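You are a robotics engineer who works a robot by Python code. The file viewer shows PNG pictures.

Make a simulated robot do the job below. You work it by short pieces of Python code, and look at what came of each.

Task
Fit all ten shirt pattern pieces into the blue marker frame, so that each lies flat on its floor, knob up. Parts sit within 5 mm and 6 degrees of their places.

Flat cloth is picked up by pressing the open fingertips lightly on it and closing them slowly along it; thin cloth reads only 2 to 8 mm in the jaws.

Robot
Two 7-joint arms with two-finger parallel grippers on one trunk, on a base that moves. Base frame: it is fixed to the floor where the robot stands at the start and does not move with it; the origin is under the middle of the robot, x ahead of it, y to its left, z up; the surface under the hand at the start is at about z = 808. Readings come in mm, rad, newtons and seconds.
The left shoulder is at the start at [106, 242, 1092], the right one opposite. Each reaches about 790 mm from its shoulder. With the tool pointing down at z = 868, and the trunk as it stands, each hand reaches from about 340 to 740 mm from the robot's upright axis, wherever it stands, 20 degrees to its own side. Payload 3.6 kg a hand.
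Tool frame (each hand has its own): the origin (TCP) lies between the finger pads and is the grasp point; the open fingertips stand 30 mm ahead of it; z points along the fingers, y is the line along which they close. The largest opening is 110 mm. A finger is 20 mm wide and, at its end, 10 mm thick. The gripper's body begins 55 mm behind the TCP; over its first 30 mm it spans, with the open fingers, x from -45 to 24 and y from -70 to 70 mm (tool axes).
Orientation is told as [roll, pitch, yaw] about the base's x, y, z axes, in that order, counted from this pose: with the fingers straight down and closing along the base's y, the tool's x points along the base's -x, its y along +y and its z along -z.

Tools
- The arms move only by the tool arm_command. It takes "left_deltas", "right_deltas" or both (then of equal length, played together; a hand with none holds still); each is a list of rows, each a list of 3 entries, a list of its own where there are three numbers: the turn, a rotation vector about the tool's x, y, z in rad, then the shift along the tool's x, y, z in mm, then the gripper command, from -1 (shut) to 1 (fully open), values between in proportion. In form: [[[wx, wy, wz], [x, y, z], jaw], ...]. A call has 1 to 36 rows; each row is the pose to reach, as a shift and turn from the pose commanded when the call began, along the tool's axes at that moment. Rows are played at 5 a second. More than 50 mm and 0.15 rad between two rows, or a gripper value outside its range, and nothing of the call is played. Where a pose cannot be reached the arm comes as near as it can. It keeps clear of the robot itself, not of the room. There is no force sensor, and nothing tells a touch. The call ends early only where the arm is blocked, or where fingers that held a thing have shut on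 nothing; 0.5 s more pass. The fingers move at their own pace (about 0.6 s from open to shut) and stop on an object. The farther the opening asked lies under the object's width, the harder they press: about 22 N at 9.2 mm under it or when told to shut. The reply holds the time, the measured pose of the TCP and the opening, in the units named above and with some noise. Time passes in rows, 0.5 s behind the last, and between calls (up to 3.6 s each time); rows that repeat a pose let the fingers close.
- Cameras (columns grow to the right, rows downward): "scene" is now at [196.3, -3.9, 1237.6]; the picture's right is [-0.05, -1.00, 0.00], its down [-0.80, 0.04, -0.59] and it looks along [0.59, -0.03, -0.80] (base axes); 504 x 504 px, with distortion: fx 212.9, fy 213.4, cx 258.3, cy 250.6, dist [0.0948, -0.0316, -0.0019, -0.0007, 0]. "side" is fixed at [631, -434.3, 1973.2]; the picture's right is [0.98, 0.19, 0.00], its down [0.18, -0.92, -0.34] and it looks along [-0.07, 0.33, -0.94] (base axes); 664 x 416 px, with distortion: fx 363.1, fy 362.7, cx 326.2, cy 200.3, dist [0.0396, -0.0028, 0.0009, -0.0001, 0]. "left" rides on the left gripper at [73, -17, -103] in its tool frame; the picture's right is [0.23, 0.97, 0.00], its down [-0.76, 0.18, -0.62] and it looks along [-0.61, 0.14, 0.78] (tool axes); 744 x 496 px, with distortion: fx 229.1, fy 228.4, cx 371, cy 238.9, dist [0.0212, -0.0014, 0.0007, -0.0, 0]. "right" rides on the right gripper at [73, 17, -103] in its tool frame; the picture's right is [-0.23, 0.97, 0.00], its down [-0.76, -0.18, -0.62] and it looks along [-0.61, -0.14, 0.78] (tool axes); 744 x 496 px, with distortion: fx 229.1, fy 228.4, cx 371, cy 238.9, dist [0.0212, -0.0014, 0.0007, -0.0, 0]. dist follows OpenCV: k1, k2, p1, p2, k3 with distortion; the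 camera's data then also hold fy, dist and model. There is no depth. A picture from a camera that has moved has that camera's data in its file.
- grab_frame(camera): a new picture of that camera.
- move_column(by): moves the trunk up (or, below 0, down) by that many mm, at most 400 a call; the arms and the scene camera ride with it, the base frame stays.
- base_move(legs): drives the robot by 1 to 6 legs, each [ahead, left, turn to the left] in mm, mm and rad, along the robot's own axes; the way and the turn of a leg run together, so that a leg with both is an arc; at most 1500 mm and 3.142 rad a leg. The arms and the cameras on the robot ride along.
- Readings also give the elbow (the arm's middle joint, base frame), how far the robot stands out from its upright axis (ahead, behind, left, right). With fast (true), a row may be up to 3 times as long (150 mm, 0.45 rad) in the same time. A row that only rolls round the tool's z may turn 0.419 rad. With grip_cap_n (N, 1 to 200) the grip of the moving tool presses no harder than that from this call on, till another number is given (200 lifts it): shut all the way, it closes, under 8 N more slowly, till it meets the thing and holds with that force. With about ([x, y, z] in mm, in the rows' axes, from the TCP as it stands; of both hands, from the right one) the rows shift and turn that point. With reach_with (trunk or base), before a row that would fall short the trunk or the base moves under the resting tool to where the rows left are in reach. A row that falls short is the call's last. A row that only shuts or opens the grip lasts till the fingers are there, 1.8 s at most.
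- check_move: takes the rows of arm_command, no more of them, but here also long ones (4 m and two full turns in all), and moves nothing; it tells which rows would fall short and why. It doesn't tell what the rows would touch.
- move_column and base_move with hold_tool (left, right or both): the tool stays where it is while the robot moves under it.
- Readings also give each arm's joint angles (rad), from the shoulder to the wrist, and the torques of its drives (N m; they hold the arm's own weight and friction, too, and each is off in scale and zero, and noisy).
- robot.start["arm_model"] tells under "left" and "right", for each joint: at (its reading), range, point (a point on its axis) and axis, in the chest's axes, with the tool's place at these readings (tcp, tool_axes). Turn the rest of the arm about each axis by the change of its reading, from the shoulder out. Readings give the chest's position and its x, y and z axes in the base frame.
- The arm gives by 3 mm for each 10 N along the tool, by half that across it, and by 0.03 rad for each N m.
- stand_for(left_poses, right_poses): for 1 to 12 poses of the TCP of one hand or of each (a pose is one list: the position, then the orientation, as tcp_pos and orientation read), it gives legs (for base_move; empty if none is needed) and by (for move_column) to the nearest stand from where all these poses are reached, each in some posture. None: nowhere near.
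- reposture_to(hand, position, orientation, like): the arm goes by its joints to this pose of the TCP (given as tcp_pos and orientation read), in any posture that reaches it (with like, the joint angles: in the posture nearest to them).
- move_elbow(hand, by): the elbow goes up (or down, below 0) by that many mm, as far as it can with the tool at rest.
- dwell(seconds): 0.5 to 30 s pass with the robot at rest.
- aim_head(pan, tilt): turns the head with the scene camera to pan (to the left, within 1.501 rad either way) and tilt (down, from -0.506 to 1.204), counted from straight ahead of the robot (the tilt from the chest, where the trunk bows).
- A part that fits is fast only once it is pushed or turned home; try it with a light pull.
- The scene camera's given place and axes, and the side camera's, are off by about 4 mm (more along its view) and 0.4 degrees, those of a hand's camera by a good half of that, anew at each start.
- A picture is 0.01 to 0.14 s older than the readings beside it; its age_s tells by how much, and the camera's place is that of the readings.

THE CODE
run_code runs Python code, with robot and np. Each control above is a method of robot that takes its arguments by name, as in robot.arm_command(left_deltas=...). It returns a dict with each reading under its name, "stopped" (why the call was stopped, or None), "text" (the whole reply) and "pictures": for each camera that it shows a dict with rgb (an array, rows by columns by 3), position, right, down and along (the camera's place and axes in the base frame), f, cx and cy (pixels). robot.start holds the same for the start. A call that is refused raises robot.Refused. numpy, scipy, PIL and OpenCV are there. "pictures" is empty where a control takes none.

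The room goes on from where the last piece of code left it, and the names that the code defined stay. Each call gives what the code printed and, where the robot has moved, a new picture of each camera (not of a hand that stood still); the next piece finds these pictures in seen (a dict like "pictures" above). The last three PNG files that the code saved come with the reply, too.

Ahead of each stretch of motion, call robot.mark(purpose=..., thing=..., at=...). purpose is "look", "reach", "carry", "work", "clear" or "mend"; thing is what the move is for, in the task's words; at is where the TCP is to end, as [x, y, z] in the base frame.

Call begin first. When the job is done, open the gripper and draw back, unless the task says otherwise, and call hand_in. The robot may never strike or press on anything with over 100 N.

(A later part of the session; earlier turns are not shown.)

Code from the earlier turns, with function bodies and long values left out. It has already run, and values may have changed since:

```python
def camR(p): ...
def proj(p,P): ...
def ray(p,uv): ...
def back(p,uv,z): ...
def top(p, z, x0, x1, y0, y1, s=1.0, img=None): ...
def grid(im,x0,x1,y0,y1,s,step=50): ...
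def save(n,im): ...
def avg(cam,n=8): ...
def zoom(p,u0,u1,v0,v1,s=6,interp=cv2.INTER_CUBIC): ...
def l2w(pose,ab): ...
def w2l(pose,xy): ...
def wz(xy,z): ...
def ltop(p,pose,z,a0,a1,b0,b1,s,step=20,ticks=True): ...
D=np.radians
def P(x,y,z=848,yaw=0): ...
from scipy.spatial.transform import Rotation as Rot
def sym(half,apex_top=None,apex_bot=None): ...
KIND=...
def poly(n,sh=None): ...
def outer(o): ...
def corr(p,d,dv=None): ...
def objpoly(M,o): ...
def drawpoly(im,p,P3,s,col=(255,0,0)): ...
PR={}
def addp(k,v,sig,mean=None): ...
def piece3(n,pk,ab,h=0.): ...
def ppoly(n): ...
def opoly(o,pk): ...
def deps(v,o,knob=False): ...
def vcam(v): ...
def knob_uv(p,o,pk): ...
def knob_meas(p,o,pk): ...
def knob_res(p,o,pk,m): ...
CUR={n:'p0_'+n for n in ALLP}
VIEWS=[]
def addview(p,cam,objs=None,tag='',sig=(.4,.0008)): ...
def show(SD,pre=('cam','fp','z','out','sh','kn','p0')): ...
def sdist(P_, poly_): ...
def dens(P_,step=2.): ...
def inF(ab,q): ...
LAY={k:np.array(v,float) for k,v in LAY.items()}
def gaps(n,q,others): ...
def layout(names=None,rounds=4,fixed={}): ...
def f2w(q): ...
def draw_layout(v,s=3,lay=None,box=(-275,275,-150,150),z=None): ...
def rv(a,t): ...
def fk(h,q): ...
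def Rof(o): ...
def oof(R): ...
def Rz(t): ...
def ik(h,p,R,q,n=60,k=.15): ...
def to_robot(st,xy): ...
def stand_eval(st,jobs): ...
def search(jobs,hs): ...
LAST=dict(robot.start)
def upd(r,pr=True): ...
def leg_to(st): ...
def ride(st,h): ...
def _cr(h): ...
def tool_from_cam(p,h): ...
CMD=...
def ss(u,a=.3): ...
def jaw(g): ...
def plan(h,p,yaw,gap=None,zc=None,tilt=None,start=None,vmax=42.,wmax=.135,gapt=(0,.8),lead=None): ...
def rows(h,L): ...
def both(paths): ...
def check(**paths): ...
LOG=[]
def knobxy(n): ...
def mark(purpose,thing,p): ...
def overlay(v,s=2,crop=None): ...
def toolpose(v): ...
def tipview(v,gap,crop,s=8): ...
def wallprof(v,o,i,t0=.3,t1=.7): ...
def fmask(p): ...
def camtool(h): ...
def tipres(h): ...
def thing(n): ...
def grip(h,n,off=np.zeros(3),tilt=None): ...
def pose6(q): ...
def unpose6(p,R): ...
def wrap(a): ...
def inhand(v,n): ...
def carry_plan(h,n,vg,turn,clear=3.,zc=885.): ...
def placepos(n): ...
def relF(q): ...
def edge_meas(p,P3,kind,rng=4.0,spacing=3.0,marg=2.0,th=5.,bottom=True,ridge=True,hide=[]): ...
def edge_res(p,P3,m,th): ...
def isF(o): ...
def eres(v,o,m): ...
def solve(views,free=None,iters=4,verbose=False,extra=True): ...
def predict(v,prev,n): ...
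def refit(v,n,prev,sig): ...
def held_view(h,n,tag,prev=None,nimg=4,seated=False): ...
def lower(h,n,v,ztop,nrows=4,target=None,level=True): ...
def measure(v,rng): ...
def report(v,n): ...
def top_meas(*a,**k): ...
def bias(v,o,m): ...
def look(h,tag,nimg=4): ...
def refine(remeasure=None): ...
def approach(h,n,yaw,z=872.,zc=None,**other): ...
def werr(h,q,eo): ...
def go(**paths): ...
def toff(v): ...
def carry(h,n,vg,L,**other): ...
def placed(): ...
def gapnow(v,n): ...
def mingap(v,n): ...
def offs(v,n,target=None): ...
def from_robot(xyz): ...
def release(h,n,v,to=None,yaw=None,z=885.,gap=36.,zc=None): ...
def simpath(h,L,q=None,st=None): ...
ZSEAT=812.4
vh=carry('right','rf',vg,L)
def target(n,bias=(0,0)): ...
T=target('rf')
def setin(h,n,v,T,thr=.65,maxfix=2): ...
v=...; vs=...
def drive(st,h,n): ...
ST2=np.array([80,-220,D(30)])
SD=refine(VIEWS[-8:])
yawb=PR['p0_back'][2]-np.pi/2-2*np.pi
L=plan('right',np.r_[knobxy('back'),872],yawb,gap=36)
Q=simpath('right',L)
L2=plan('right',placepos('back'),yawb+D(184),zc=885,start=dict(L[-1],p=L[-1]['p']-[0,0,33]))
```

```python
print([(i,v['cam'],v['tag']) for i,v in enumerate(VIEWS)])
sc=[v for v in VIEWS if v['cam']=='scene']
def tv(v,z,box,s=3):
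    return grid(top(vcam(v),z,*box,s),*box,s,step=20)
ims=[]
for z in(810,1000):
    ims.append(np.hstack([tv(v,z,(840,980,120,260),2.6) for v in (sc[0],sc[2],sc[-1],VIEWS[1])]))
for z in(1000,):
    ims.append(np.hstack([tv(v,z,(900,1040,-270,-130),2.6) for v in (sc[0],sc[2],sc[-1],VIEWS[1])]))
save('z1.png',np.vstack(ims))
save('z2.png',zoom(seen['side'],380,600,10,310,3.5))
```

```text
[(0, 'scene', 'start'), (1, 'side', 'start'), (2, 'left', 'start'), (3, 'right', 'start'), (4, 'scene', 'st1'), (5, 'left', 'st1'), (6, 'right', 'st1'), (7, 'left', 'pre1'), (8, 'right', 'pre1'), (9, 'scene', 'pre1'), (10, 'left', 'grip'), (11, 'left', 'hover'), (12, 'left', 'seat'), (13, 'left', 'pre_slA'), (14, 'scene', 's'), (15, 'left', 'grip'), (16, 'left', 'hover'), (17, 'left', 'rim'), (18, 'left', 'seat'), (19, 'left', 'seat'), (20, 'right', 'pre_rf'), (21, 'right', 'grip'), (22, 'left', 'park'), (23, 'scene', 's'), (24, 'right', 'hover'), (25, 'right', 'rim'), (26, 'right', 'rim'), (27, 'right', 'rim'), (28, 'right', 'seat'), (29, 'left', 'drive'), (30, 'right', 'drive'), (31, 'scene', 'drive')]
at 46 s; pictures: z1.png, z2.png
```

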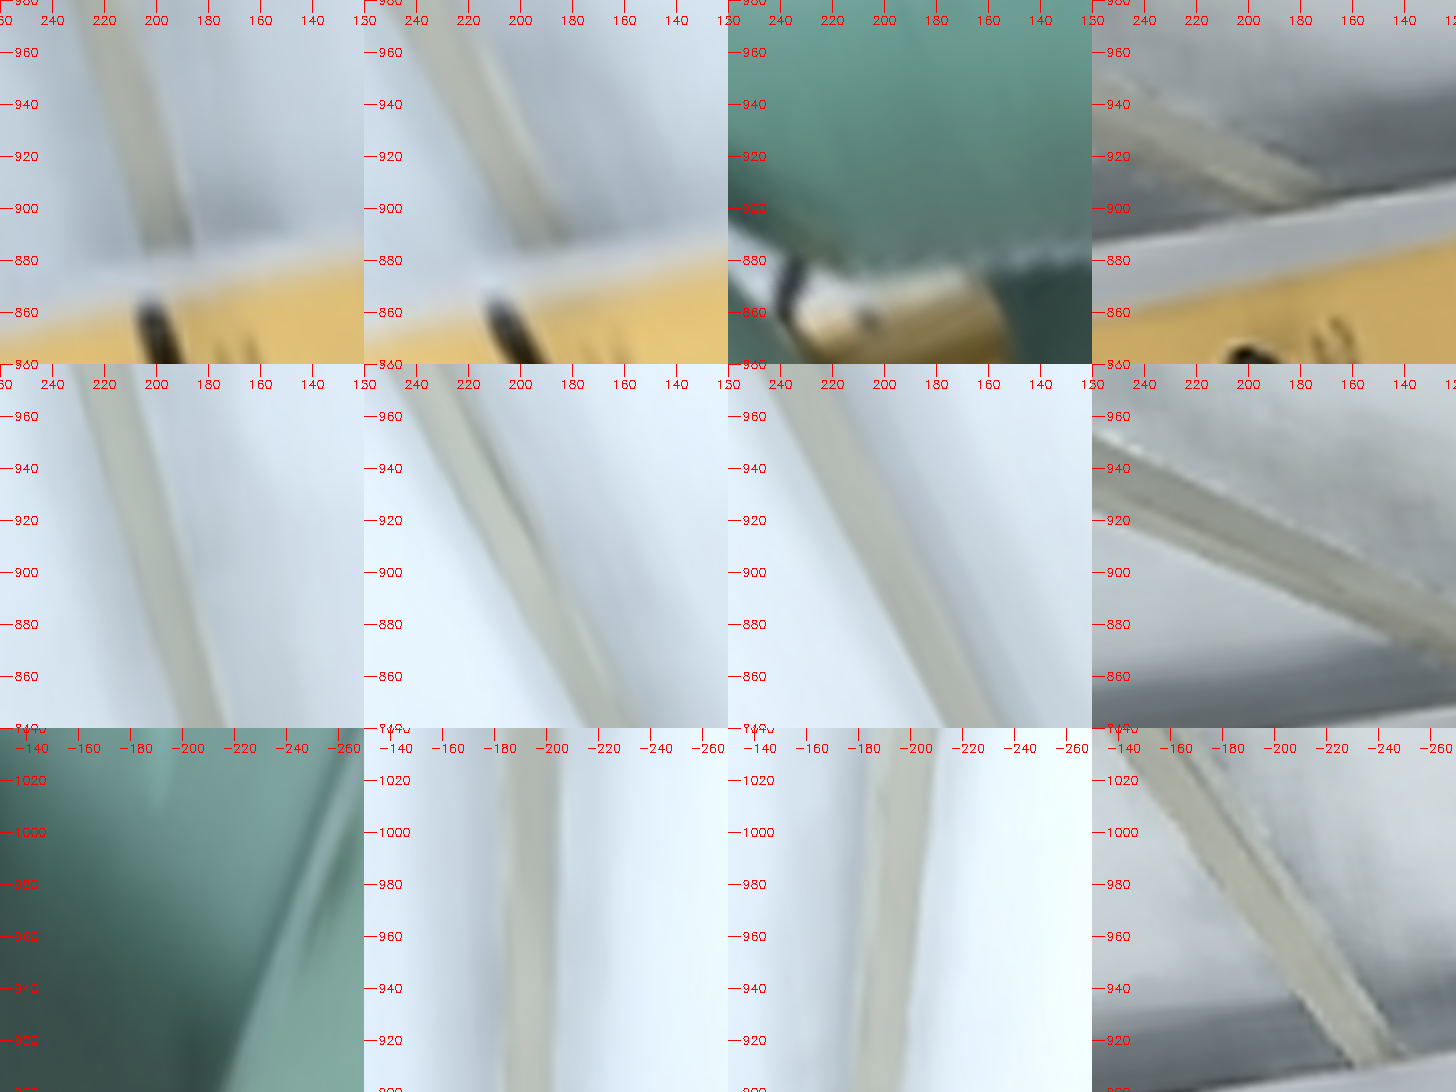

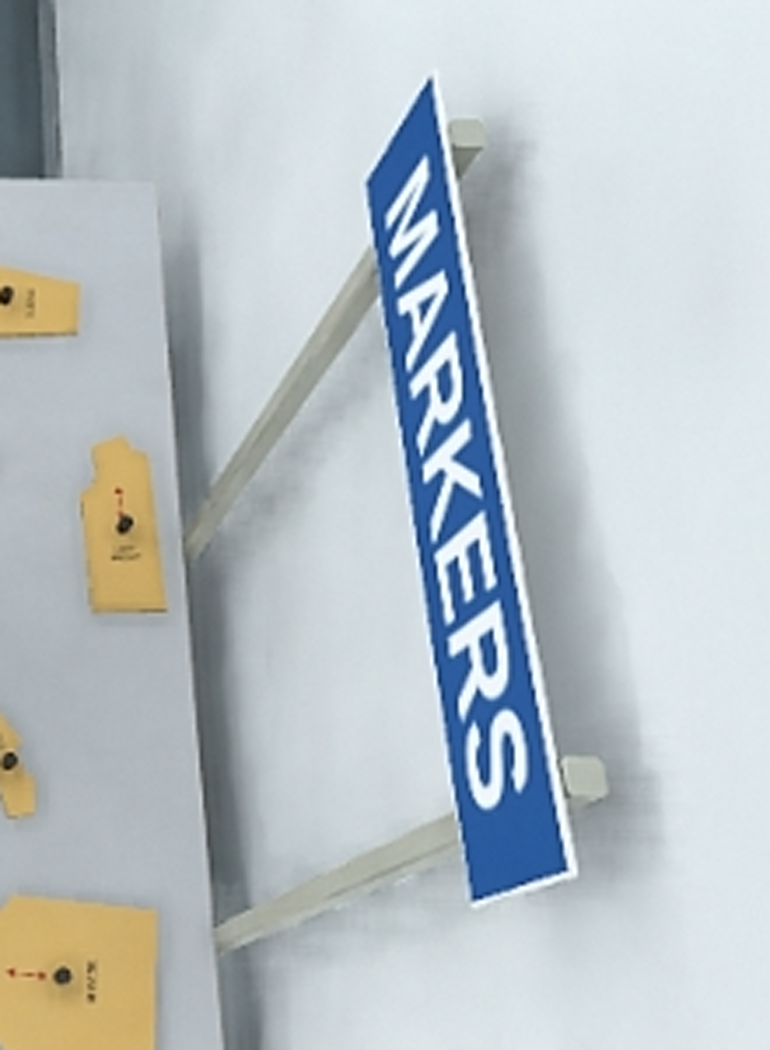

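```python
def pick(h,n,yaw,turn,zc=None,**kw):
    vp=approach(h,n,yaw,zc=zc,**kw); SD=refine([vp]); measure(vp,1.5); SD=refine([vp])
    print(n,PR[CUR[n]]*[1,1,57.296],'knob',knobxy(n),n in vp['k'],'shape',PR['sh_'+KIND[n]],'toff',toff(vp))
    save('z2.png',overlay(vp,3,(120,620,10,310)))
    assert np.linalg.norm(knobxy(n)-CMD[h]['p'][:2])<4 and len(vp['m'].get(n,[]))>20
    grip(h,n,toff(vp)*[.6,.6,0]+[0,0,.5*(h=='right')])
    vg=held_view(h,n,'grip'); report(vg,n)
    assert 11<LAST[h+'_finger_gap']<14.5
    L=carry_plan(h,n,vg,turn,clear=2.5); r=check(**{h:L})
    return vg,L,'every row is in reach' in r['text']
vg,L,ok=pick('right','back',yawb,D(184))
```

```text
right 16 rows t 49.6 cmd [ 834.29 -261.9   872.  ] -264.25 err [-1.69 -2.5  -0.6 ] [ 2.49  5.27 -2.15] wrist [3.73 3.25 0.52] gap 35.0 
    q [1.689, 0.775, -1.429, 0.99, -2.283, 1.909, 1.581] tau [11.18, 1.71, 6.67, 1.15, -0.12, -0.01, 0.11] chest [155.7, -181.3, 1096.2]
pre_back tool-cmd [-0.83 -2.37 -0.97] [ 4.94  5.47 -1.66]
n 24232 mad 0.108
n 24231 mad 0.108
back [ 836.36 -262.01  185.74] knob [ 834.51 -262.19] True shape [ 69.52 -82.93  69.55  48.59  56.8   56.55  50.67  72.48  49.53  96.43] toff [-0.49 -2.69 -0.84]
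right 5 rows t 51.2 cmd [ 834.8  -260.58  838.  ] -264.25 err [-1.9  -0.92 -1.1 ] [ 0.3   7.06 -2.15] wrist [ 1.48  7.1  -1.47] gap 13.2 
    q [1.62, 0.752, -1.41, 0.956, -2.274, 1.834, 1.606] tau [11.87, 1.86, 7.03, 0.58, 0.01, -0.07, 0.1] chest [155.7, -181.4, 1096.2]
grip back off (a,b,deg) [414.83 342.95 175.95] top over rim -8.82 tilt [ 0.03 -0.01] | inhand [ 0.65 -2.47 32.69] [-0.02  0.13 -0.48] | tool-cmd [-0.8  -1.1  -0.87] [ 2.    8.46 -1.07]
31 rows: every row is in reach
at 51 s; pictures: scene, right, side, z2.png
```

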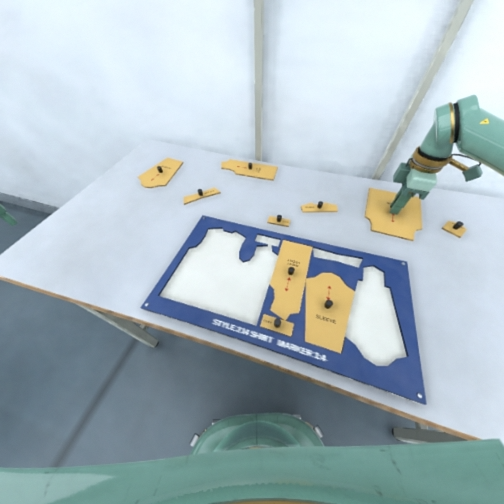

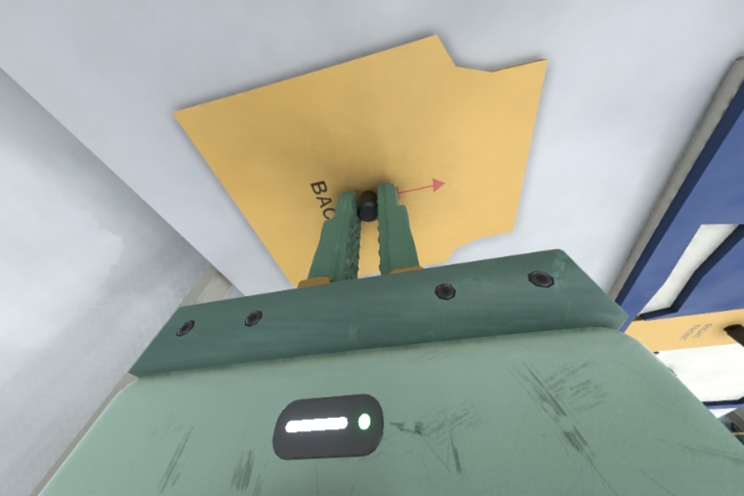

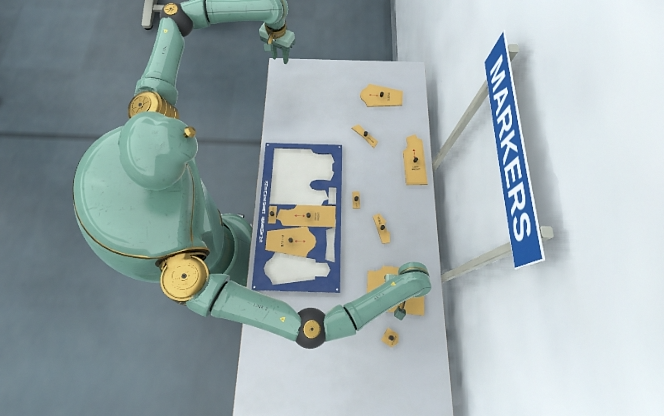

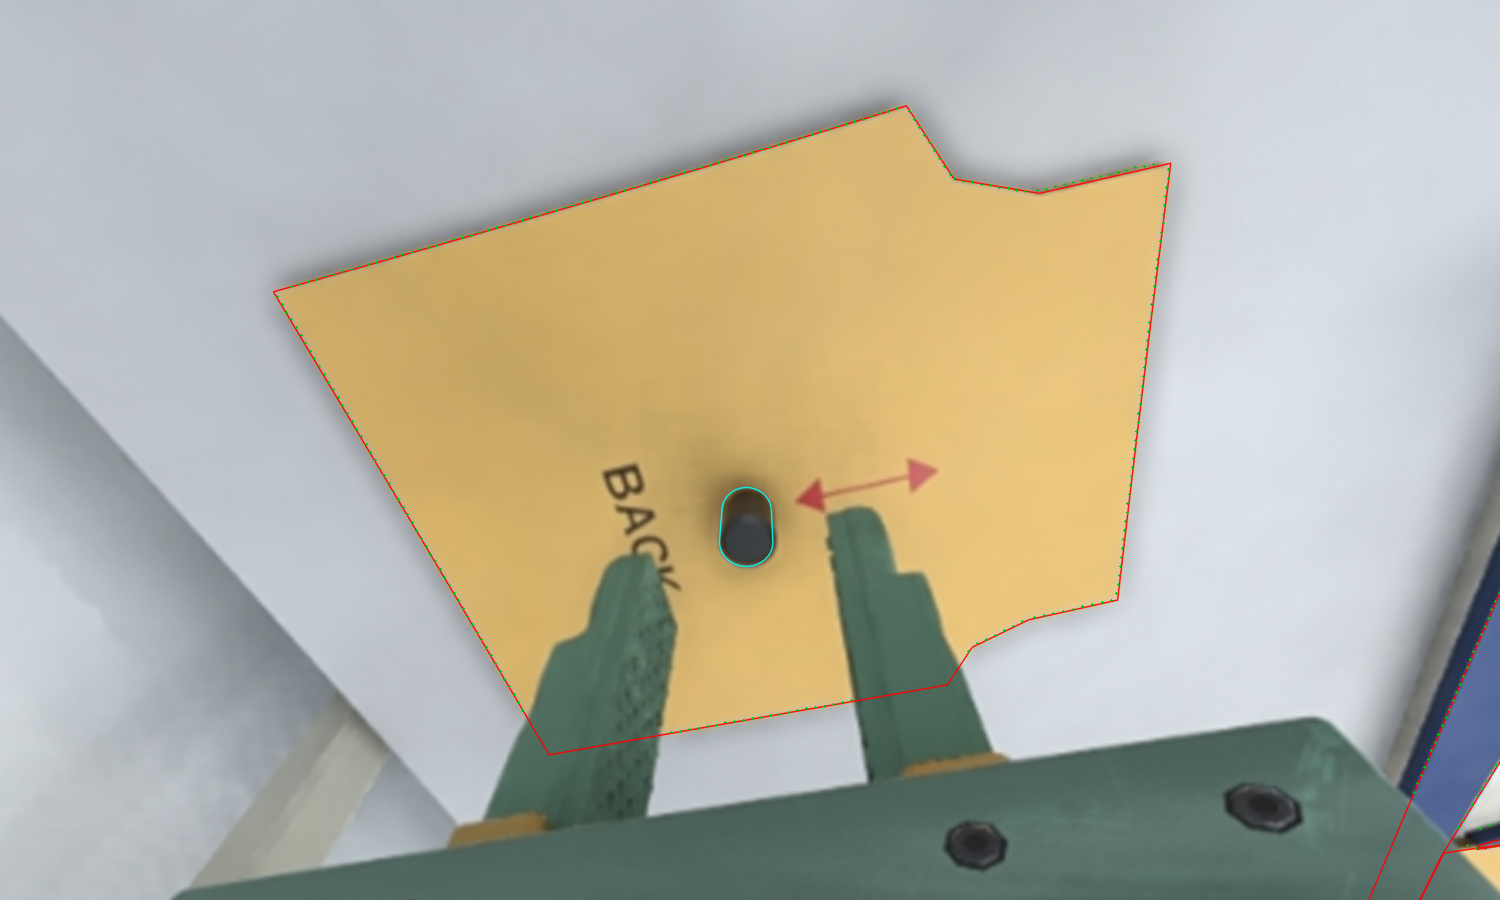

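```python
CMD['right']['p']=CMD['right']['p']+[-.4,-1.0,0]
L=carry_plan('right','back',vg,D(184),clear=3)
vh=carry('right','back',vg,L)
layout(rounds=2); T=target('back',(-.1,0)); report(vg,'back'); report(vh,'back'); gapnow(vh,'back')
save('z1.png',overlay(vh,2,(0,744,0,400)))
```

```text
right 31 rows t 57.9 cmd [430.48  88.83 853.95] -80.2 err [1.62 1.87 2.75] [ 0.31  4.11 -4.17] wrist [ 4.81 -2.76  4.87] gap 13.2 
    q [1.799, -0.094, -1.709, 1.408, -2.084, 1.719, -0.243] tau [10.48, 0.03, 8.84, -0.74, -0.1, -0.11, 0.13] chest [155.2, -180.2, 1097.1]
hover back off (a,b,deg) [-2.12  1.51 -0.26] top over rim 9.02 tilt [ 0.   -0.65] | inhand [ 0.78 -2.42 32.53] [-0.01  0.   -0.39] | tool-cmd [1.53 2.18 0.83] [-0.89  4.46 -5.78]
n 25717 mad 0.108
back [-171.53  -22.7 ] {'frame': np.float64(0.2), 'yoke': np.float64(0.7), 'lf': np.float64(0.7)}
yoke [-171.62   91.82] {'frame': np.float64(0.5), 'back': np.float64(0.7)}
lf [-62.37 -15.41] {'frame': np.float64(0.3), 'back': np.float64(0.7), 'rf': np.float64(0.6), 'cuff1': np.float64(0.9)}
rf [12.58 29.38] {'frame': np.float64(0.3), 'lf': np.float64(0.6), 'cuff2': np.float64(0.7), 'slA': np.float64(1.1), 'collar': np.float64(1.0)}
cuff1 [-63.66 107.07] {'frame': np.float64(0.6), 'lf': np.float64(0.9)}
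cuff2 [ 11.39 -92.94] {'frame': np.float64(0.4), 'rf': np.float64(0.8)}
slA [100.39 -25.38] {'frame': np.float64(0.6), 'rf': np.float64(1.0), 'slB': np.float64(0.9)}
slB [189.15 -22.39] {'frame': np.float64(0.3), 'slA': np.float64(0.9), 'pocket': np.float64(1.0)}
collar [107.14 104.58] {'frame': np.float64(0.6), 'rf': np.float64(1.0)}
pocket [189.46  79.93] {'frame': np.float64(0.8), 'slB': np.float64(1.0)}
target off [-0.09 -0.    0.02] {'frame': 0.17, 'yoke': 0.65, 'lf': 0.74}
grip back off (a,b,deg) [414.68 342.93 175.96] top over rim -8.80 tilt [ 0.04 -0.02] | inhand [ 0.64 -2.51 32.88] [-0.02  0.12 -0.48] | tool-cmd [-0.83 -1.15 -0.7 ] [ 1.95  8.39 -1.06]
hover back off (a,b,deg) [-2.2   1.52 -0.26] top over rim 9.00 tilt [ 0.02 -0.65] | inhand [ 0.78 -2.47 32.72] [-0.01 -0.02 -0.38] | tool-cmd [1.7  2.15 0.96] [-0.82  4.64 -5.81]
gaps now {'frame': -2.31}
at 58 s; pictures: scene, right, side, z1.png
```

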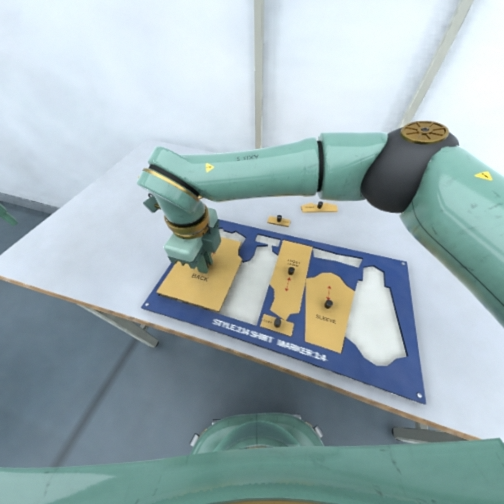

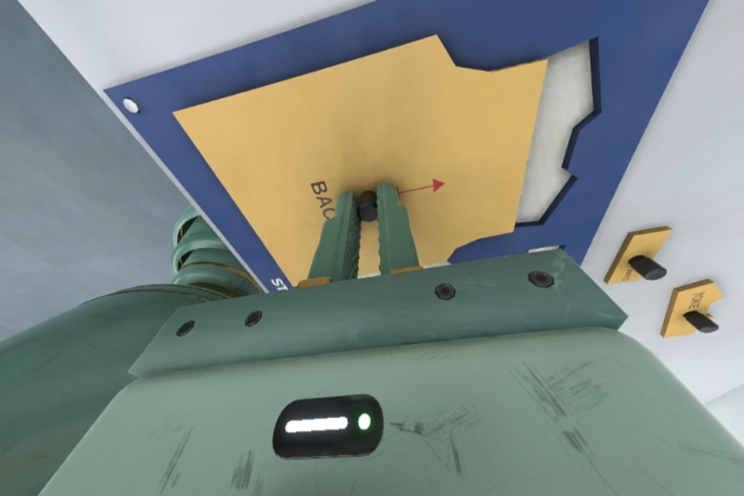

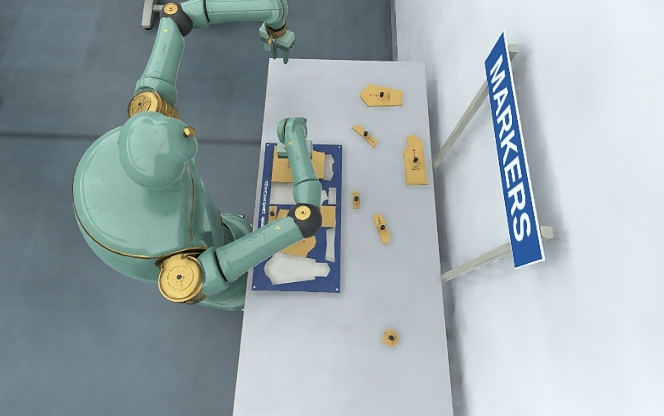

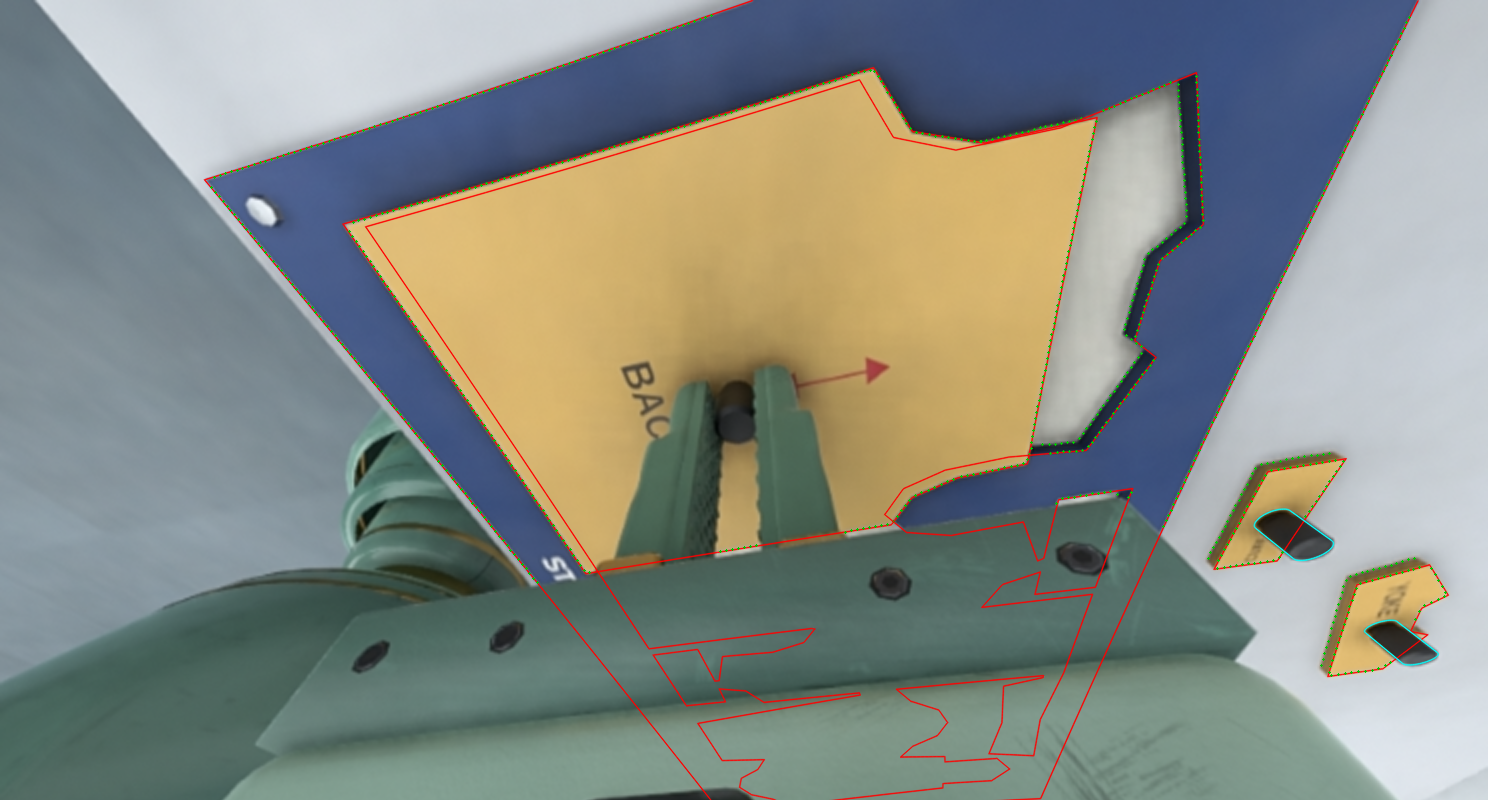

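```python
def recal(h,dp,dyaw):
    c=CMD[h]; c['p']=c['p']+dp; c['R']=Rz(dyaw)@c['R']; c['yaw']+=dyaw
recal('right',np.array([1.2,1.6,0]),-.004)
def lowest(v,n):
    q=PR[v['objs'][n]]; z=q[3]+ppoly(n)@q[4:]-5-PR['zf'][0]; return z.min(),z.max()
def setin(h,n,v,T,maxfix=4,level=False):
    """line up on the way down; the last step goes to the floor once the outline is inside"""
    mark('carry',thing(n),placepos(n)); k=0
    while True:
        q=PR[v['objs'][n]]; lo,hi=lowest(v,n); e=offs(v,n,T); print('   offs %.2f underside %.2f..%.2f'%(e,lo,hi))
        if hi<-.35 or (e<.45 and lo<1.2): break
        if k>=maxfix: print('NOT IN'); save('z1.png',zoom(v['p'],170,570,20,300,3.5)); return v
        dz=lo-.7 if lo>1.8 else (1.6 if lo>-.2 else .7)
        lower(h,n,v,q[3]-dz,nrows=2,target=T,level=level and k==0); k+=1
        v=held_view(h,n,'rim',v); report(v,n); gapnow(v,n)
    cur=relF(q); cur[2]=T[2]+wrap(cur[2]-T[2])
    lower(h,n,v,ZSEAT,nrows=2,target=.7*T+.3*cur,level=False)
    v=held_view(h,n,'seat',v,seated=True); report(v,n)
    save('z1.png',zoom(v['p'],150,600,20,300,3)); return v
vs=setin('right','back',vh,T,level=True)
```

```text
offs 3.12 underside 2.90..4.97
shift [-1.52 -2.39 -2.17] turn deg [ 0.12 -0.64  0.28]
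right 2 rows t 58.6 cmd [430.17  88.04 851.79] -80.16 err [ 0.03 -0.24  0.71] [-0.88  9.33  1.01] wrist [10.81 -4.48 -0.29] gap 13.2 
    q [1.798, -0.089, -1.714, 1.428, -2.093, 1.714, -0.234] tau [10.1, -0.22, 8.56, -0.87, -0.09, -0.07, 0.09] chest [155.3, -180.1, 1097.1]
rim back off (a,b,deg) [ 0.13 -0.19  0.22] top over rim 6.97 tilt [ 0.03 -0.08] | inhand [ 1.   -2.63 32.65] [-0.03 -0.09 -0.25] | tool-cmd [0.67 0.11 1.05] [-0.64  8.34  1.96]
gaps now {'frame': 0.19}
   offs 0.67 underside 1.82..2.12
shift [ 0.14  0.24 -1.12] turn deg [ 0.   0.  -0.2]
right 2 rows t 59.2 cmd [430.31  88.28 850.67] -80.36 err [-0.81 -0.68  1.03] [-0.86  9.33  4.52] wrist [10.82 -4.54 -3.79] gap 13.2 
    q [1.796, -0.086, -1.716, 1.433, -2.094, 1.712, -0.229] tau [10.36, -0.11, 8.83, -0.38, -0.08, -0.15, 0.12] chest [155.3, -180.2, 1097.1]
rim back off (a,b,deg) [ 0.33 -0.21  0.24] top over rim 6.05 tilt [-0.03 -0.04] | inhand [ 1.   -2.63 32.65] [-0.02 -0.09 -0.24] | tool-cmd [ 0.53 -0.37  1.24] [0.41 8.02 5.6 ]
gaps now {'frame': 0.14}
   offs 0.89 underside 0.95..1.14
shift [ 0.13  0.44 -1.6 ] turn deg [ 0.    0.   -0.22]
right 2 rows t 59.9 cmd [430.44  88.72 849.07] -80.58 err [ 0.66 -0.22  1.53] [0.66 6.54 2.37] wrist [ 7.67 -4.69 -1.12] gap 13.2 
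    q [1.794, -0.089, -1.717, 1.429, -2.096, 1.71, -0.222] tau [10.51, 0.0, 8.02, -0.54, 0.04, -0.02, 0.15] chest [155.2, -180.2, 1097.2]
rim back off (a,b,deg) [ 0.4  -0.07 -0.17] top over rim 4.64 tilt [0.06 0.16] | inhand [ 1.   -2.61 32.66] [ 0.   -0.1  -0.15] | tool-cmd [ 0.46 -0.84  1.45] [-0.48  5.95  1.96]
gaps now {'frame': -0.25}
   offs 0.86 underside -0.66..-0.05
shift [-0.01  0.51 -0.7 ] turn deg [0.   0.   0.19]
right 2 rows t 60.5 cmd [430.43  89.22 848.37] -80.39 err [0.37 0.08 2.03] [-2.63  8.02 -2.97] wrist [ 9.12 -1.55  2.43] gap 13.2 
    q [1.792, -0.093, -1.717, 1.419, -2.094, 1.71, -0.227] tau [10.99, 0.09, 8.92, -0.14, -0.03, -0.12, 0.12] chest [155.3, -180.2, 1097.1]
rim back off (a,b,deg) [-0.56  0.36 -0.22] top over rim 3.86 tilt [-0.01 -0.03] | inhand [ 0.88 -2.57 32.68] [ 0.06 -0.05 -0.15] | tool-cmd [ 0.78 -0.21  1.38] [-0.87  9.23 -3.25]
gaps now {'frame': -0.46}
   offs 1.04 underside -1.19..-1.09
shift [-0.2  -0.35 -4.67] turn deg [0.   0.   0.17]
right 2 rows t 61.5 cmd [430.23  88.87 843.7 ] -80.22 err [-0.23  0.63  2.  ] [-0.88  9.33  3.11] wrist [10.79 -4.45 -2.52] gap 13.2 
    q [1.784, -0.094, -1.723, 1.419, -2.098, 1.703, -0.23] tau [10.94, -0.15, 7.91, -0.14, -0.05, -0.18, 0.08] chest [155.2, -180.2, 1097.1]
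seat back off (a,b,deg) [-0.19 -0.65 -0.05] top over rim -0.72 tilt [0.19 0.05] | inhand [ 0.85 -2.46 32.56] [ 0.08 -0.19 -0.13] | tool-cmd [-0.1  -0.35  1.35] [-1.63  8.11 -3.54]
at 61 s; pictures: scene, right, side, z1.png
```

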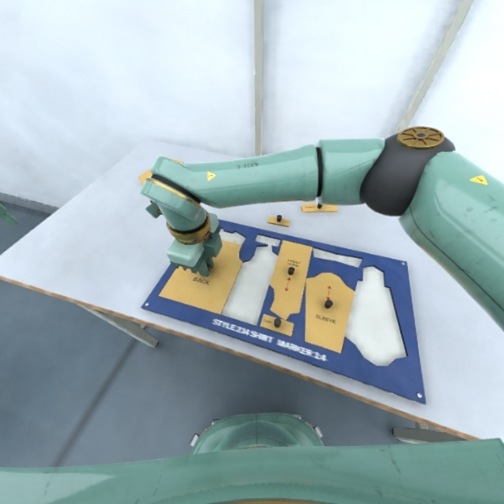

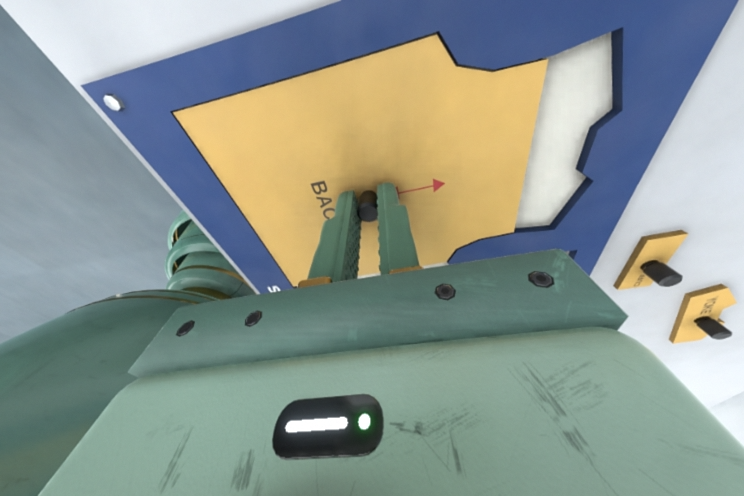

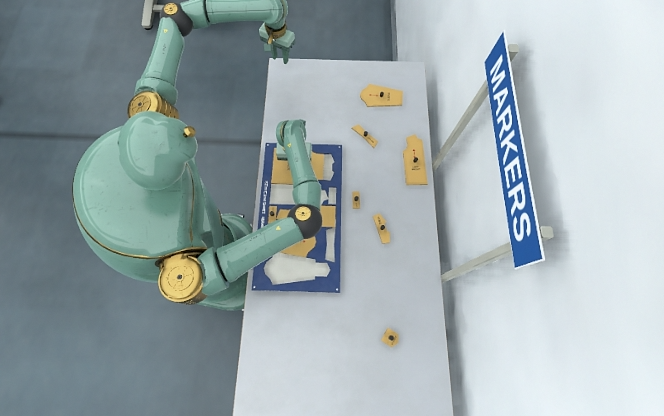

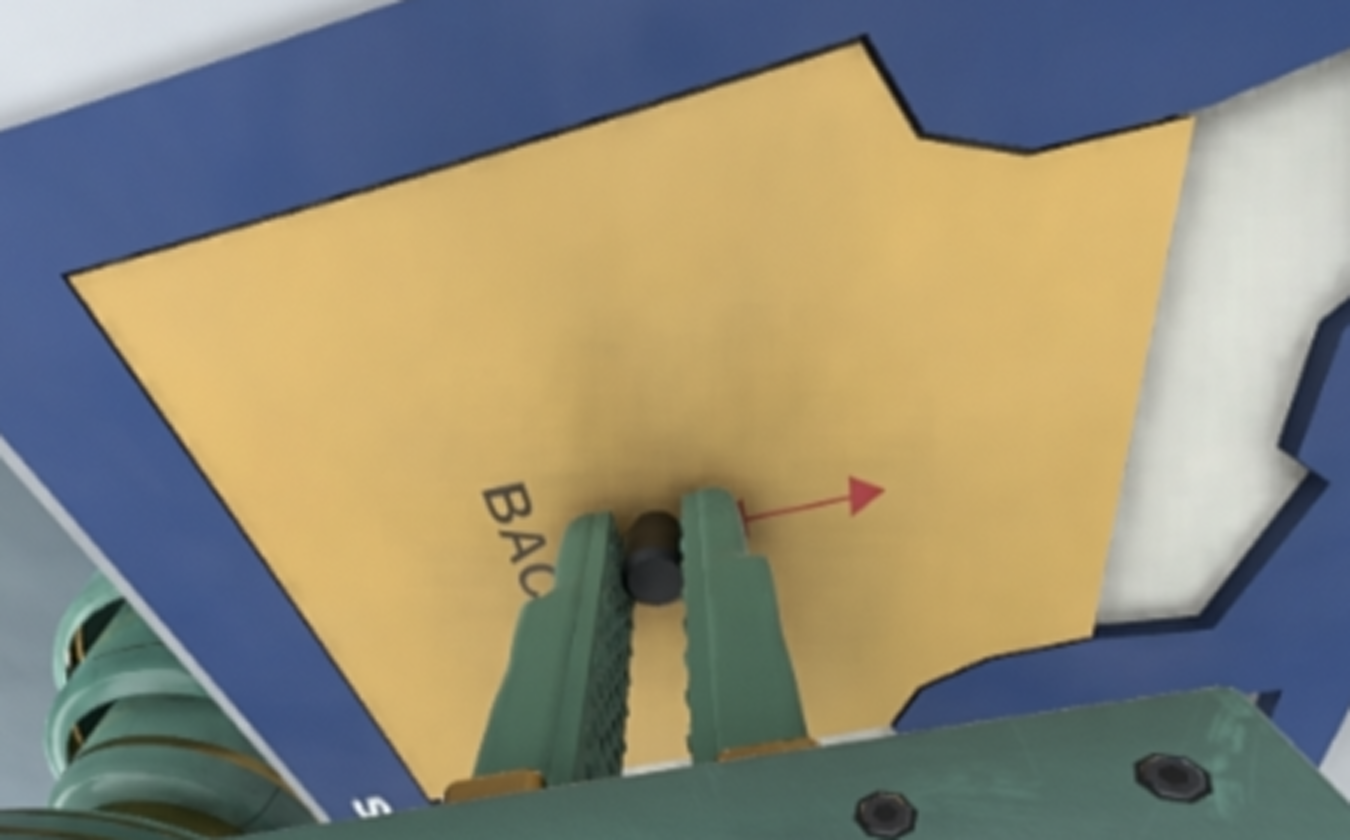

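```python
def setin(h,n,v,T,maxfix=4,level=False,thr=.72):
    """line up on the way down; the last step goes to the floor once the outline is inside"""
    mark('carry',thing(n),placepos(n)); k=0
    while True:
        q=PR[v['objs'][n]]; lo,hi=lowest(v,n); e=offs(v,n,T); print('   offs %.2f underside %.2f..%.2f'%(e,lo,hi))
        if hi<-.3 or (e<thr and lo<3.5): break
        if k>=maxfix: print('NOT IN'); save('z1.png',zoom(v['p'],170,570,20,300,3.5)); return v
        dz=lo-.6 if lo>1.8 else (lo+.9 if lo>-.2 else .7)
        lower(h,n,v,q[3]-dz,nrows=2,target=T,level=level and k==0); k+=1
        v=held_view(h,n,'rim',v); report(v,n); gapnow(v,n)
    cur=relF(q); cur[2]=T[2]+wrap(cur[2]-T[2])
    lower(h,n,v,ZSEAT,nrows=3,target=.7*T+.3*cur,level=False)
    v=held_view(h,n,'seat',v,seated=True); report(v,n)
    save('z1.png',zoom(v['p'],150,600,20,300,3)); return v
release('right','back',vs)
vg,L,ok=pick('right','cuff1',D(-15),0)
if ok:
    vh=carry('right','cuff1',vg,L); layout(['cuff1'],rounds=1); T=target('cuff1',(0,.1)); report(vh,'cuff1'); gapnow(vh,'cuff1')
    save('z1.png',overlay(vh,2,(0,744,0,400)))
```

```text
right 5 rows t 63.1 cmd [430.23  88.87 885.  ] -80.22 err [-1.03  1.33  2.4 ] [-0.81 -1.16  3.11] wrist [-1.45  1.68 -3.8 ] gap 35.1 
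    q [1.868, -0.089, -1.682, 1.433, -2.046, 1.765, -0.258] tau [9.95, 0.26, 7.96, -0.58, -0.06, 0.03, 0.19] chest [155.2, -180.2, 1097.1]
right 13 rows t 66.2 cmd [657.04   8.52 872.  ] -15.0 err [-1.14 -0.42  0.3 ] [2.96 3.35 2.8 ] wrist [ 5.16 -3.05 -2.36] gap 35.1 
    q [1.918, 0.227, -1.874, 1.152, -1.84, 1.623, -1.965] tau [12.58, 0.85, 7.22, -1.72, -0.05, -0.04, 0.21] chest [155.2, -180.3, 1097.2]
pre_cuff1 tool-cmd [-0.24  0.18 -0.4 ] [1.36 3.34 2.9 ]
n 31224 mad 0.105
n 31228 mad 0.105
cuff1 [656.98   8.56  11.77] knob [656.98   8.56] True shape [30.58 12.49] toff [-0.35  0.14 -0.41]
right 5 rows t 67.8 cmd [657.19   8.47 838.  ] -15.0 err [-1.59  0.03  0.1 ] [0.32 5.09 1.8 ] wrist [ 4.95  0.73 -3.41] gap 12.8 
    q [1.855, 0.218, -1.883, 1.133, -1.857, 1.567, -1.943] tau [12.59, 0.59, 6.8, -1.58, 0.01, 0.03, 0.07] chest [155.3, -180.3, 1097.1]
grip cuff1 off (a,b,deg) [10.54 82.08  2.14] top over rim -8.75 tilt [ 0.01 -0.  ] | inhand [-0.98  0.04 33.56] [-63.26  -0.06   0.23] | tool-cmd [-0.98 -0.37 -0.02] [0.01 4.18 2.01]
9 rows: every row is in reach
right 9 rows t 70.1 cmd [573.54   4.68 854.23] -17.14 err [0.76 2.12 1.77] [-0.07  3.16 -1.8 ] wrist [ 3.43 -0.5   1.25] gap 12.8 
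    q [1.892, 0.264, -1.833, 1.487, -1.943, 1.595, -1.599] tau [11.06, 0.98, 7.69, -1.14, -0.07, -0.1, 0.16] chest [155.3, -180.3, 1097.1]
hover cuff1 off (a,b,deg) [-0.99  0.15 -1.08] top over rim 8.34 tilt [0.43 0.34] | inhand [-0.65 -0.06 33.45] [-64.27  -0.41   0.54] | tool-cmd [0.29 1.04 0.74] [-0.86  3.36  0.72]
n 33361 mad 0.107
cuff1 [-63.72 107.04] {'frame': np.float64(0.5), 'lf': np.float64(0.9)}
target off [-0.    0.11 -0.  ] {'frame': 0.52, 'lf': 1.0}
hover cuff1 off (a,b,deg) [-0.98  0.16 -1.08] top over rim 8.41 tilt [0.37 0.34] | inhand [-0.61 -0.05 33.45] [-64.27  -0.34   0.56] | tool-cmd [0.3  1.03 0.76] [-0.9   3.63  0.64]
gaps now {'frame': -0.63}
at 70 s; pictures: scene, right, side, z2.png, z1.png
```

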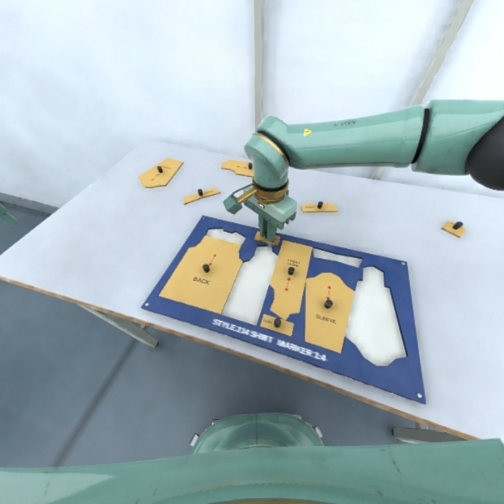

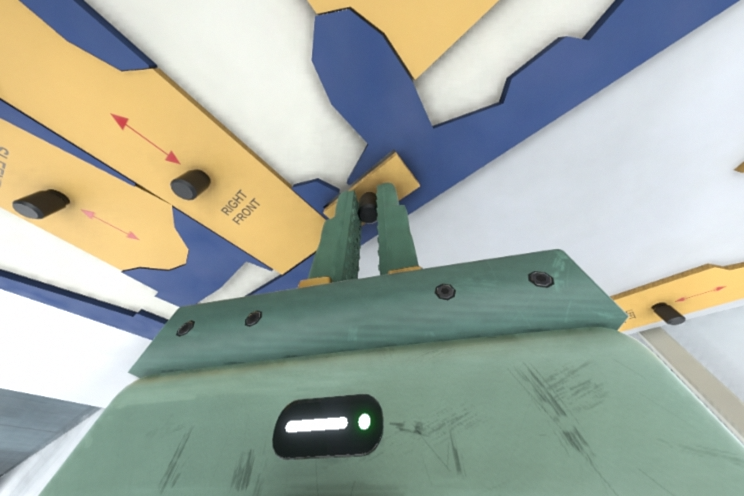

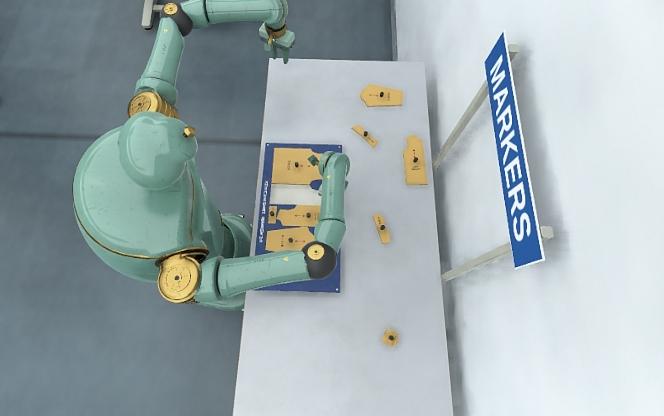

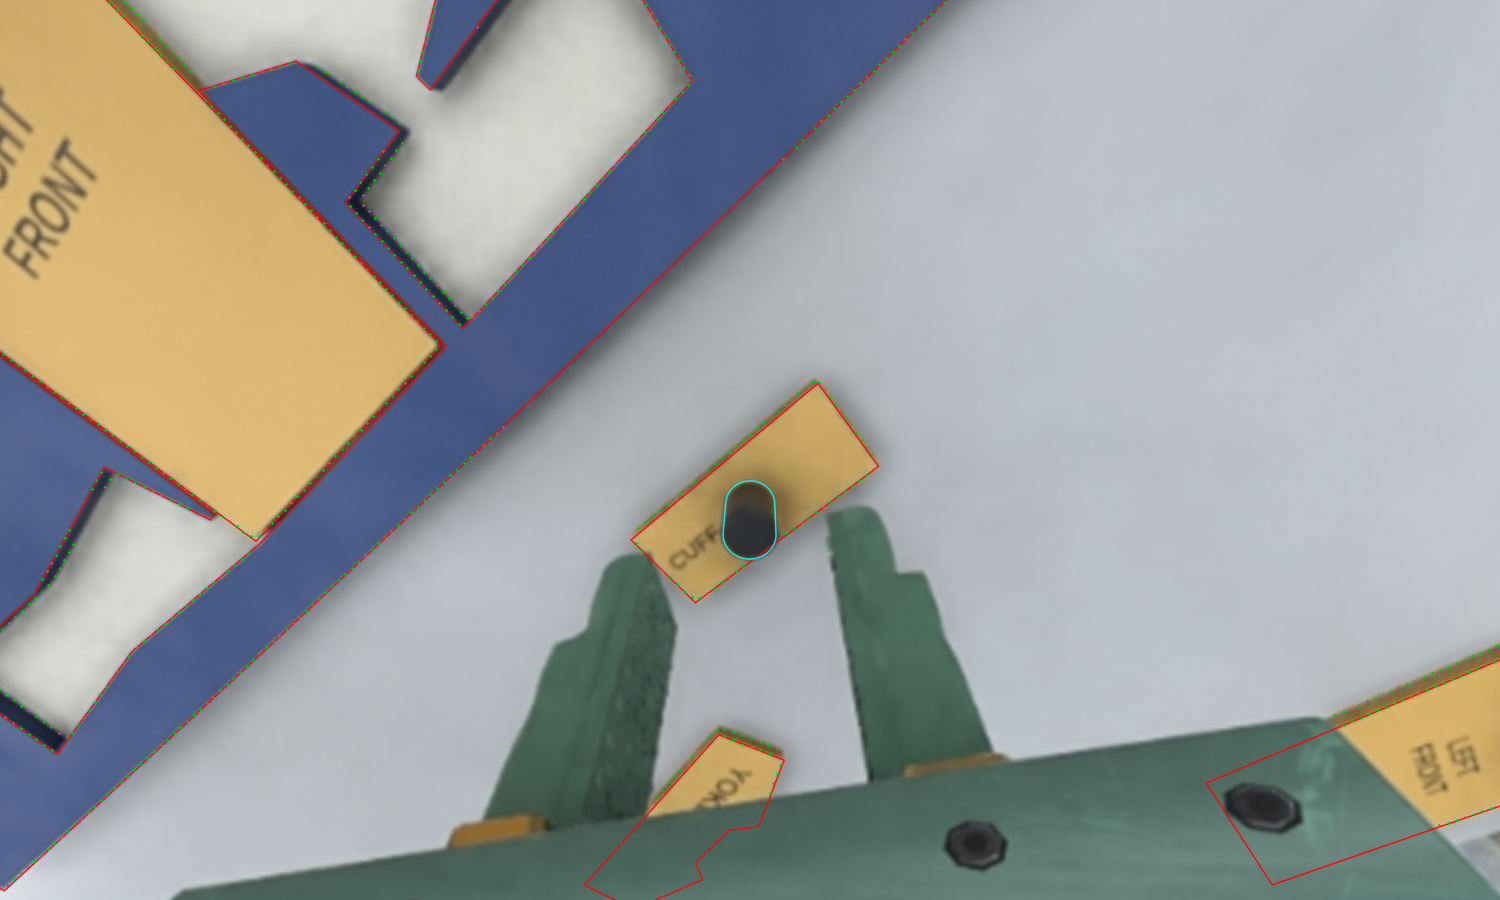

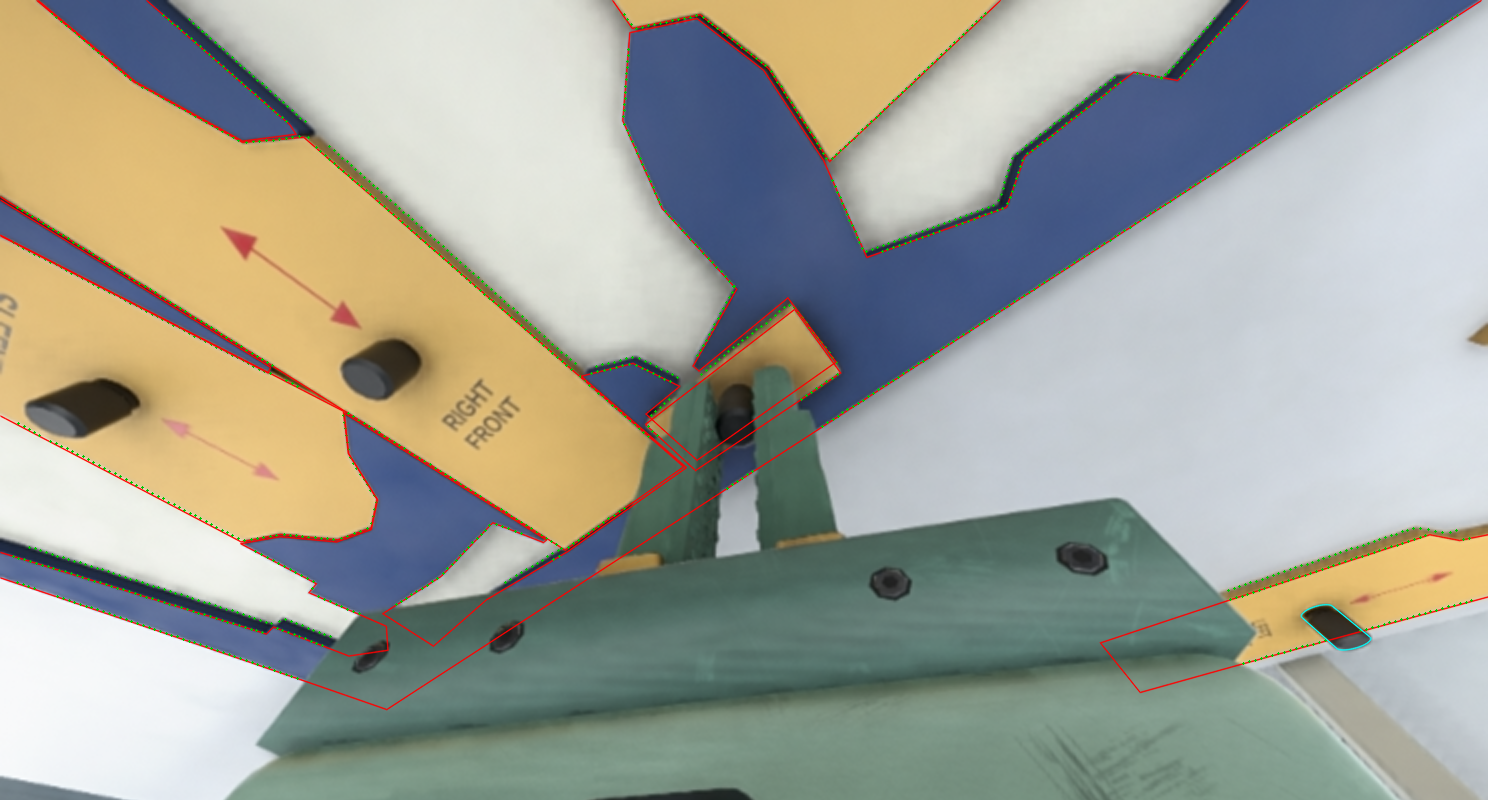

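```python
HS=[.35,.35,.002,.15,.005,.005]
def held_view(h,n,tag,prev=None,nimg=4,seated=False):
    v=addview(avg(h,nimg),h,tag=tag,sig=(.6,.0013)); k='h%d_%s'%(len(VIEWS)-1,n); v['seated']=seated; v['cmd']=dict(CMD[h])
    if prev is not None and not seated: prev=prev.get('g',prev)
    v['g']=v if prev is None else prev.get('g',prev)
    q=np.r_[PR[CUR[n]],PR['zp'][0],0,0] if prev is None else predict(v,prev,n)
    sig=[3,3,.05,.15,.002,.002] if prev is None else ([1,1,.02,.4,.03,.03] if seated else HS)
    addp(k,q,np.maximum(sig,[1,1,.02,0,0,0])); v['objs'][n]=k; refit(v,n,prev,sig)
    return v
def carry(h,n,vg,L,**other):
    mark('carry',thing(n),placepos(n)); go(**{h:L},**other); CUR[n]=None
    vh=held_view(h,n,'hover',vg)
    refine(VIEWS[-3:]); refit(vg,n,None,None); refit(vh,n,vg,HS)
    return vh
vh['g']=vg; refit(vh,'cuff1',vg,HS); report(vg,'cuff1'); report(vh,'cuff1')
for v in(vg,vh):
    m=v['m']['cuff1']; r=eres(v,'cuff1',m); print([(int(e),int(m[m[:,0]==e,4].max()),r[m[:,0]==e].round(1).tolist()) for e in np.unique(m[:,0])])
save('z2.png',np.hstack([overlay(vg,6,(310,430,140,240)),overlay(vh,6,(310,430,140,240))]))
vs=setin('right','cuff1',vh,T)
```

```text
grip cuff1 off (a,b,deg) [10.64 82.09  2.16] top over rim -8.72 tilt [ 0.01 -0.  ] | inhand [-0.96  0.04 33.55] [-63.25  -0.05   0.23] | tool-cmd [-0.98 -0.45 -0.05] [-0.08  4.17  2.04]
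hover cuff1 off (a,b,deg) [-1.04  0.53 -0.08] top over rim 8.39 tilt [0.11 0.1 ] | inhand [-0.91  0.17 33.47] [-63.27  -0.09   0.31] | tool-cmd [0.3  1.03 0.76] [-0.9   3.63  0.63]
[(0, 0, [0.2, 0.2, -0.1]), (1, 0, [-0.1, -0.1, -0.0, 0.1, 0.1, 0.1, 0.1, -0.2]), (2, 1, [-0.0, 0.0, 0.1, 0.2, 0.1, 0.1, 0.0, 0.1, 0.1, 0.1, 0.0, -0.1]), (3, 1, [-0.1, -0.1, 0.1, 0.0, 0.0, 0.1, 0.1, 0.1, -0.0, -0.1, 0.1, 0.1, -0.1, -0.0, -0.0, 0.0, 0.1, 0.2, 0.2, 0.1, -0.1, -0.0])]
[(0, 0, [0.2, 0.3]), (1, 0, [0.1, 0.1, 0.1, 0.2, 0.3, 0.2, 0.2, 0.1]), (2, 1, [-0.1, 0.1, 0.1, 0.3, 0.3, 0.2, 0.2, 0.2, 0.2, 0.2, 0.2, 0.1]), (3, 1, [1.0, 1.3, 1.3, 1.3, 1.3, 1.1, 1.4, 1.6, 1.4, 1.4, 1.6, 1.6, 1.6, 1.6, 1.6, 1.4, 1.5, 1.4, 1.2, 1.5, 1.4, 1.3, 1.2])]
   offs 1.16 underside 3.31..3.47
shift [-0.24 -1.09 -2.71] turn deg [0.   0.   0.08]
right 2 rows t 70.7 cmd [573.3    3.6  851.52] -17.06 err [-0.5  -0.2  -0.12] [-0.07  3.16 -3.16] wrist [ 3.44 -0.52  2.62] gap 12.8 
    q [1.887, 0.269, -1.834, 1.494, -1.946, 1.592, -1.593] tau [11.09, 0.71, 7.9, -1.05, -0.04, -0.05, 0.14] chest [155.3, -180.3, 1097.1]
rim cuff1 off (a,b,deg) [ 0.47 -0.49 -0.06] top over rim 5.95 tilt [0.14 0.12] | inhand [-0.76  0.31 33.46] [-63.27  -0.11   0.35] | tool-cmd [-0.1   0.29  1.02] [-1.17  3.87 -0.33]
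gaps now {'frame': 0.06}
   offs 0.80 underside 0.85..1.05
shift [ 0.51  0.57 -1.75] turn deg [0.   0.   0.06]
right 2 rows t 71.2 cmd [573.81   4.17 849.76] -17.01 err [-0.71 -0.37  1.04] [-1.98  3.75 -4.17] wrist [3.39 1.81 2.47] gap 12.8 
    q [1.883, 0.267, -1.836, 1.491, -1.946, 1.588, -1.595] tau [11.12, 0.44, 8.08, -0.95, -0.04, -0.06, 0.1] chest [155.3, -180.2, 1097.1]
rim cuff1 off (a,b,deg) [ 0.45 -0.03 -0.08] top over rim 4.40 tilt [0.14 0.09] | inhand [-0.76  0.29 33.45] [-63.28  -0.1    0.35] | tool-cmd [-0.13 -0.15  1.21] [-1.5  4.4 -1.6]
gaps now {'frame': 0.09}
   offs 0.52 underside -0.70..-0.51
shift [ 0.04  0.33 -5.12] turn deg [0.   0.   0.05]
right 3 rows t 72.0 cmd [573.85   4.49 844.64] -16.95 err [-0.75  0.21  0.86] [-1.99  3.75 -5.09] wrist [3.39 1.82 3.36] gap 12.8 
    q [1.874, 0.265, -1.84, 1.485, -1.951, 1.58, -1.592] tau [11.14, 0.84, 7.85, -0.83, -0.1, -0.13, 0.19] chest [155.2, -180.3, 1097.1]
seat cuff1 off (a,b,deg) [ 0.26 -0.32 -0.47] top over rim -0.38 tilt [1.06 2.12] | inhand [-0.62  0.14 32.92] [-63.69  -1.     2.4 ] | tool-cmd [-0.32 -0.23  1.02] [-1.84  4.6  -2.5 ]
at 72 s; pictures: scene, right, side, z2.png, z1.png
```

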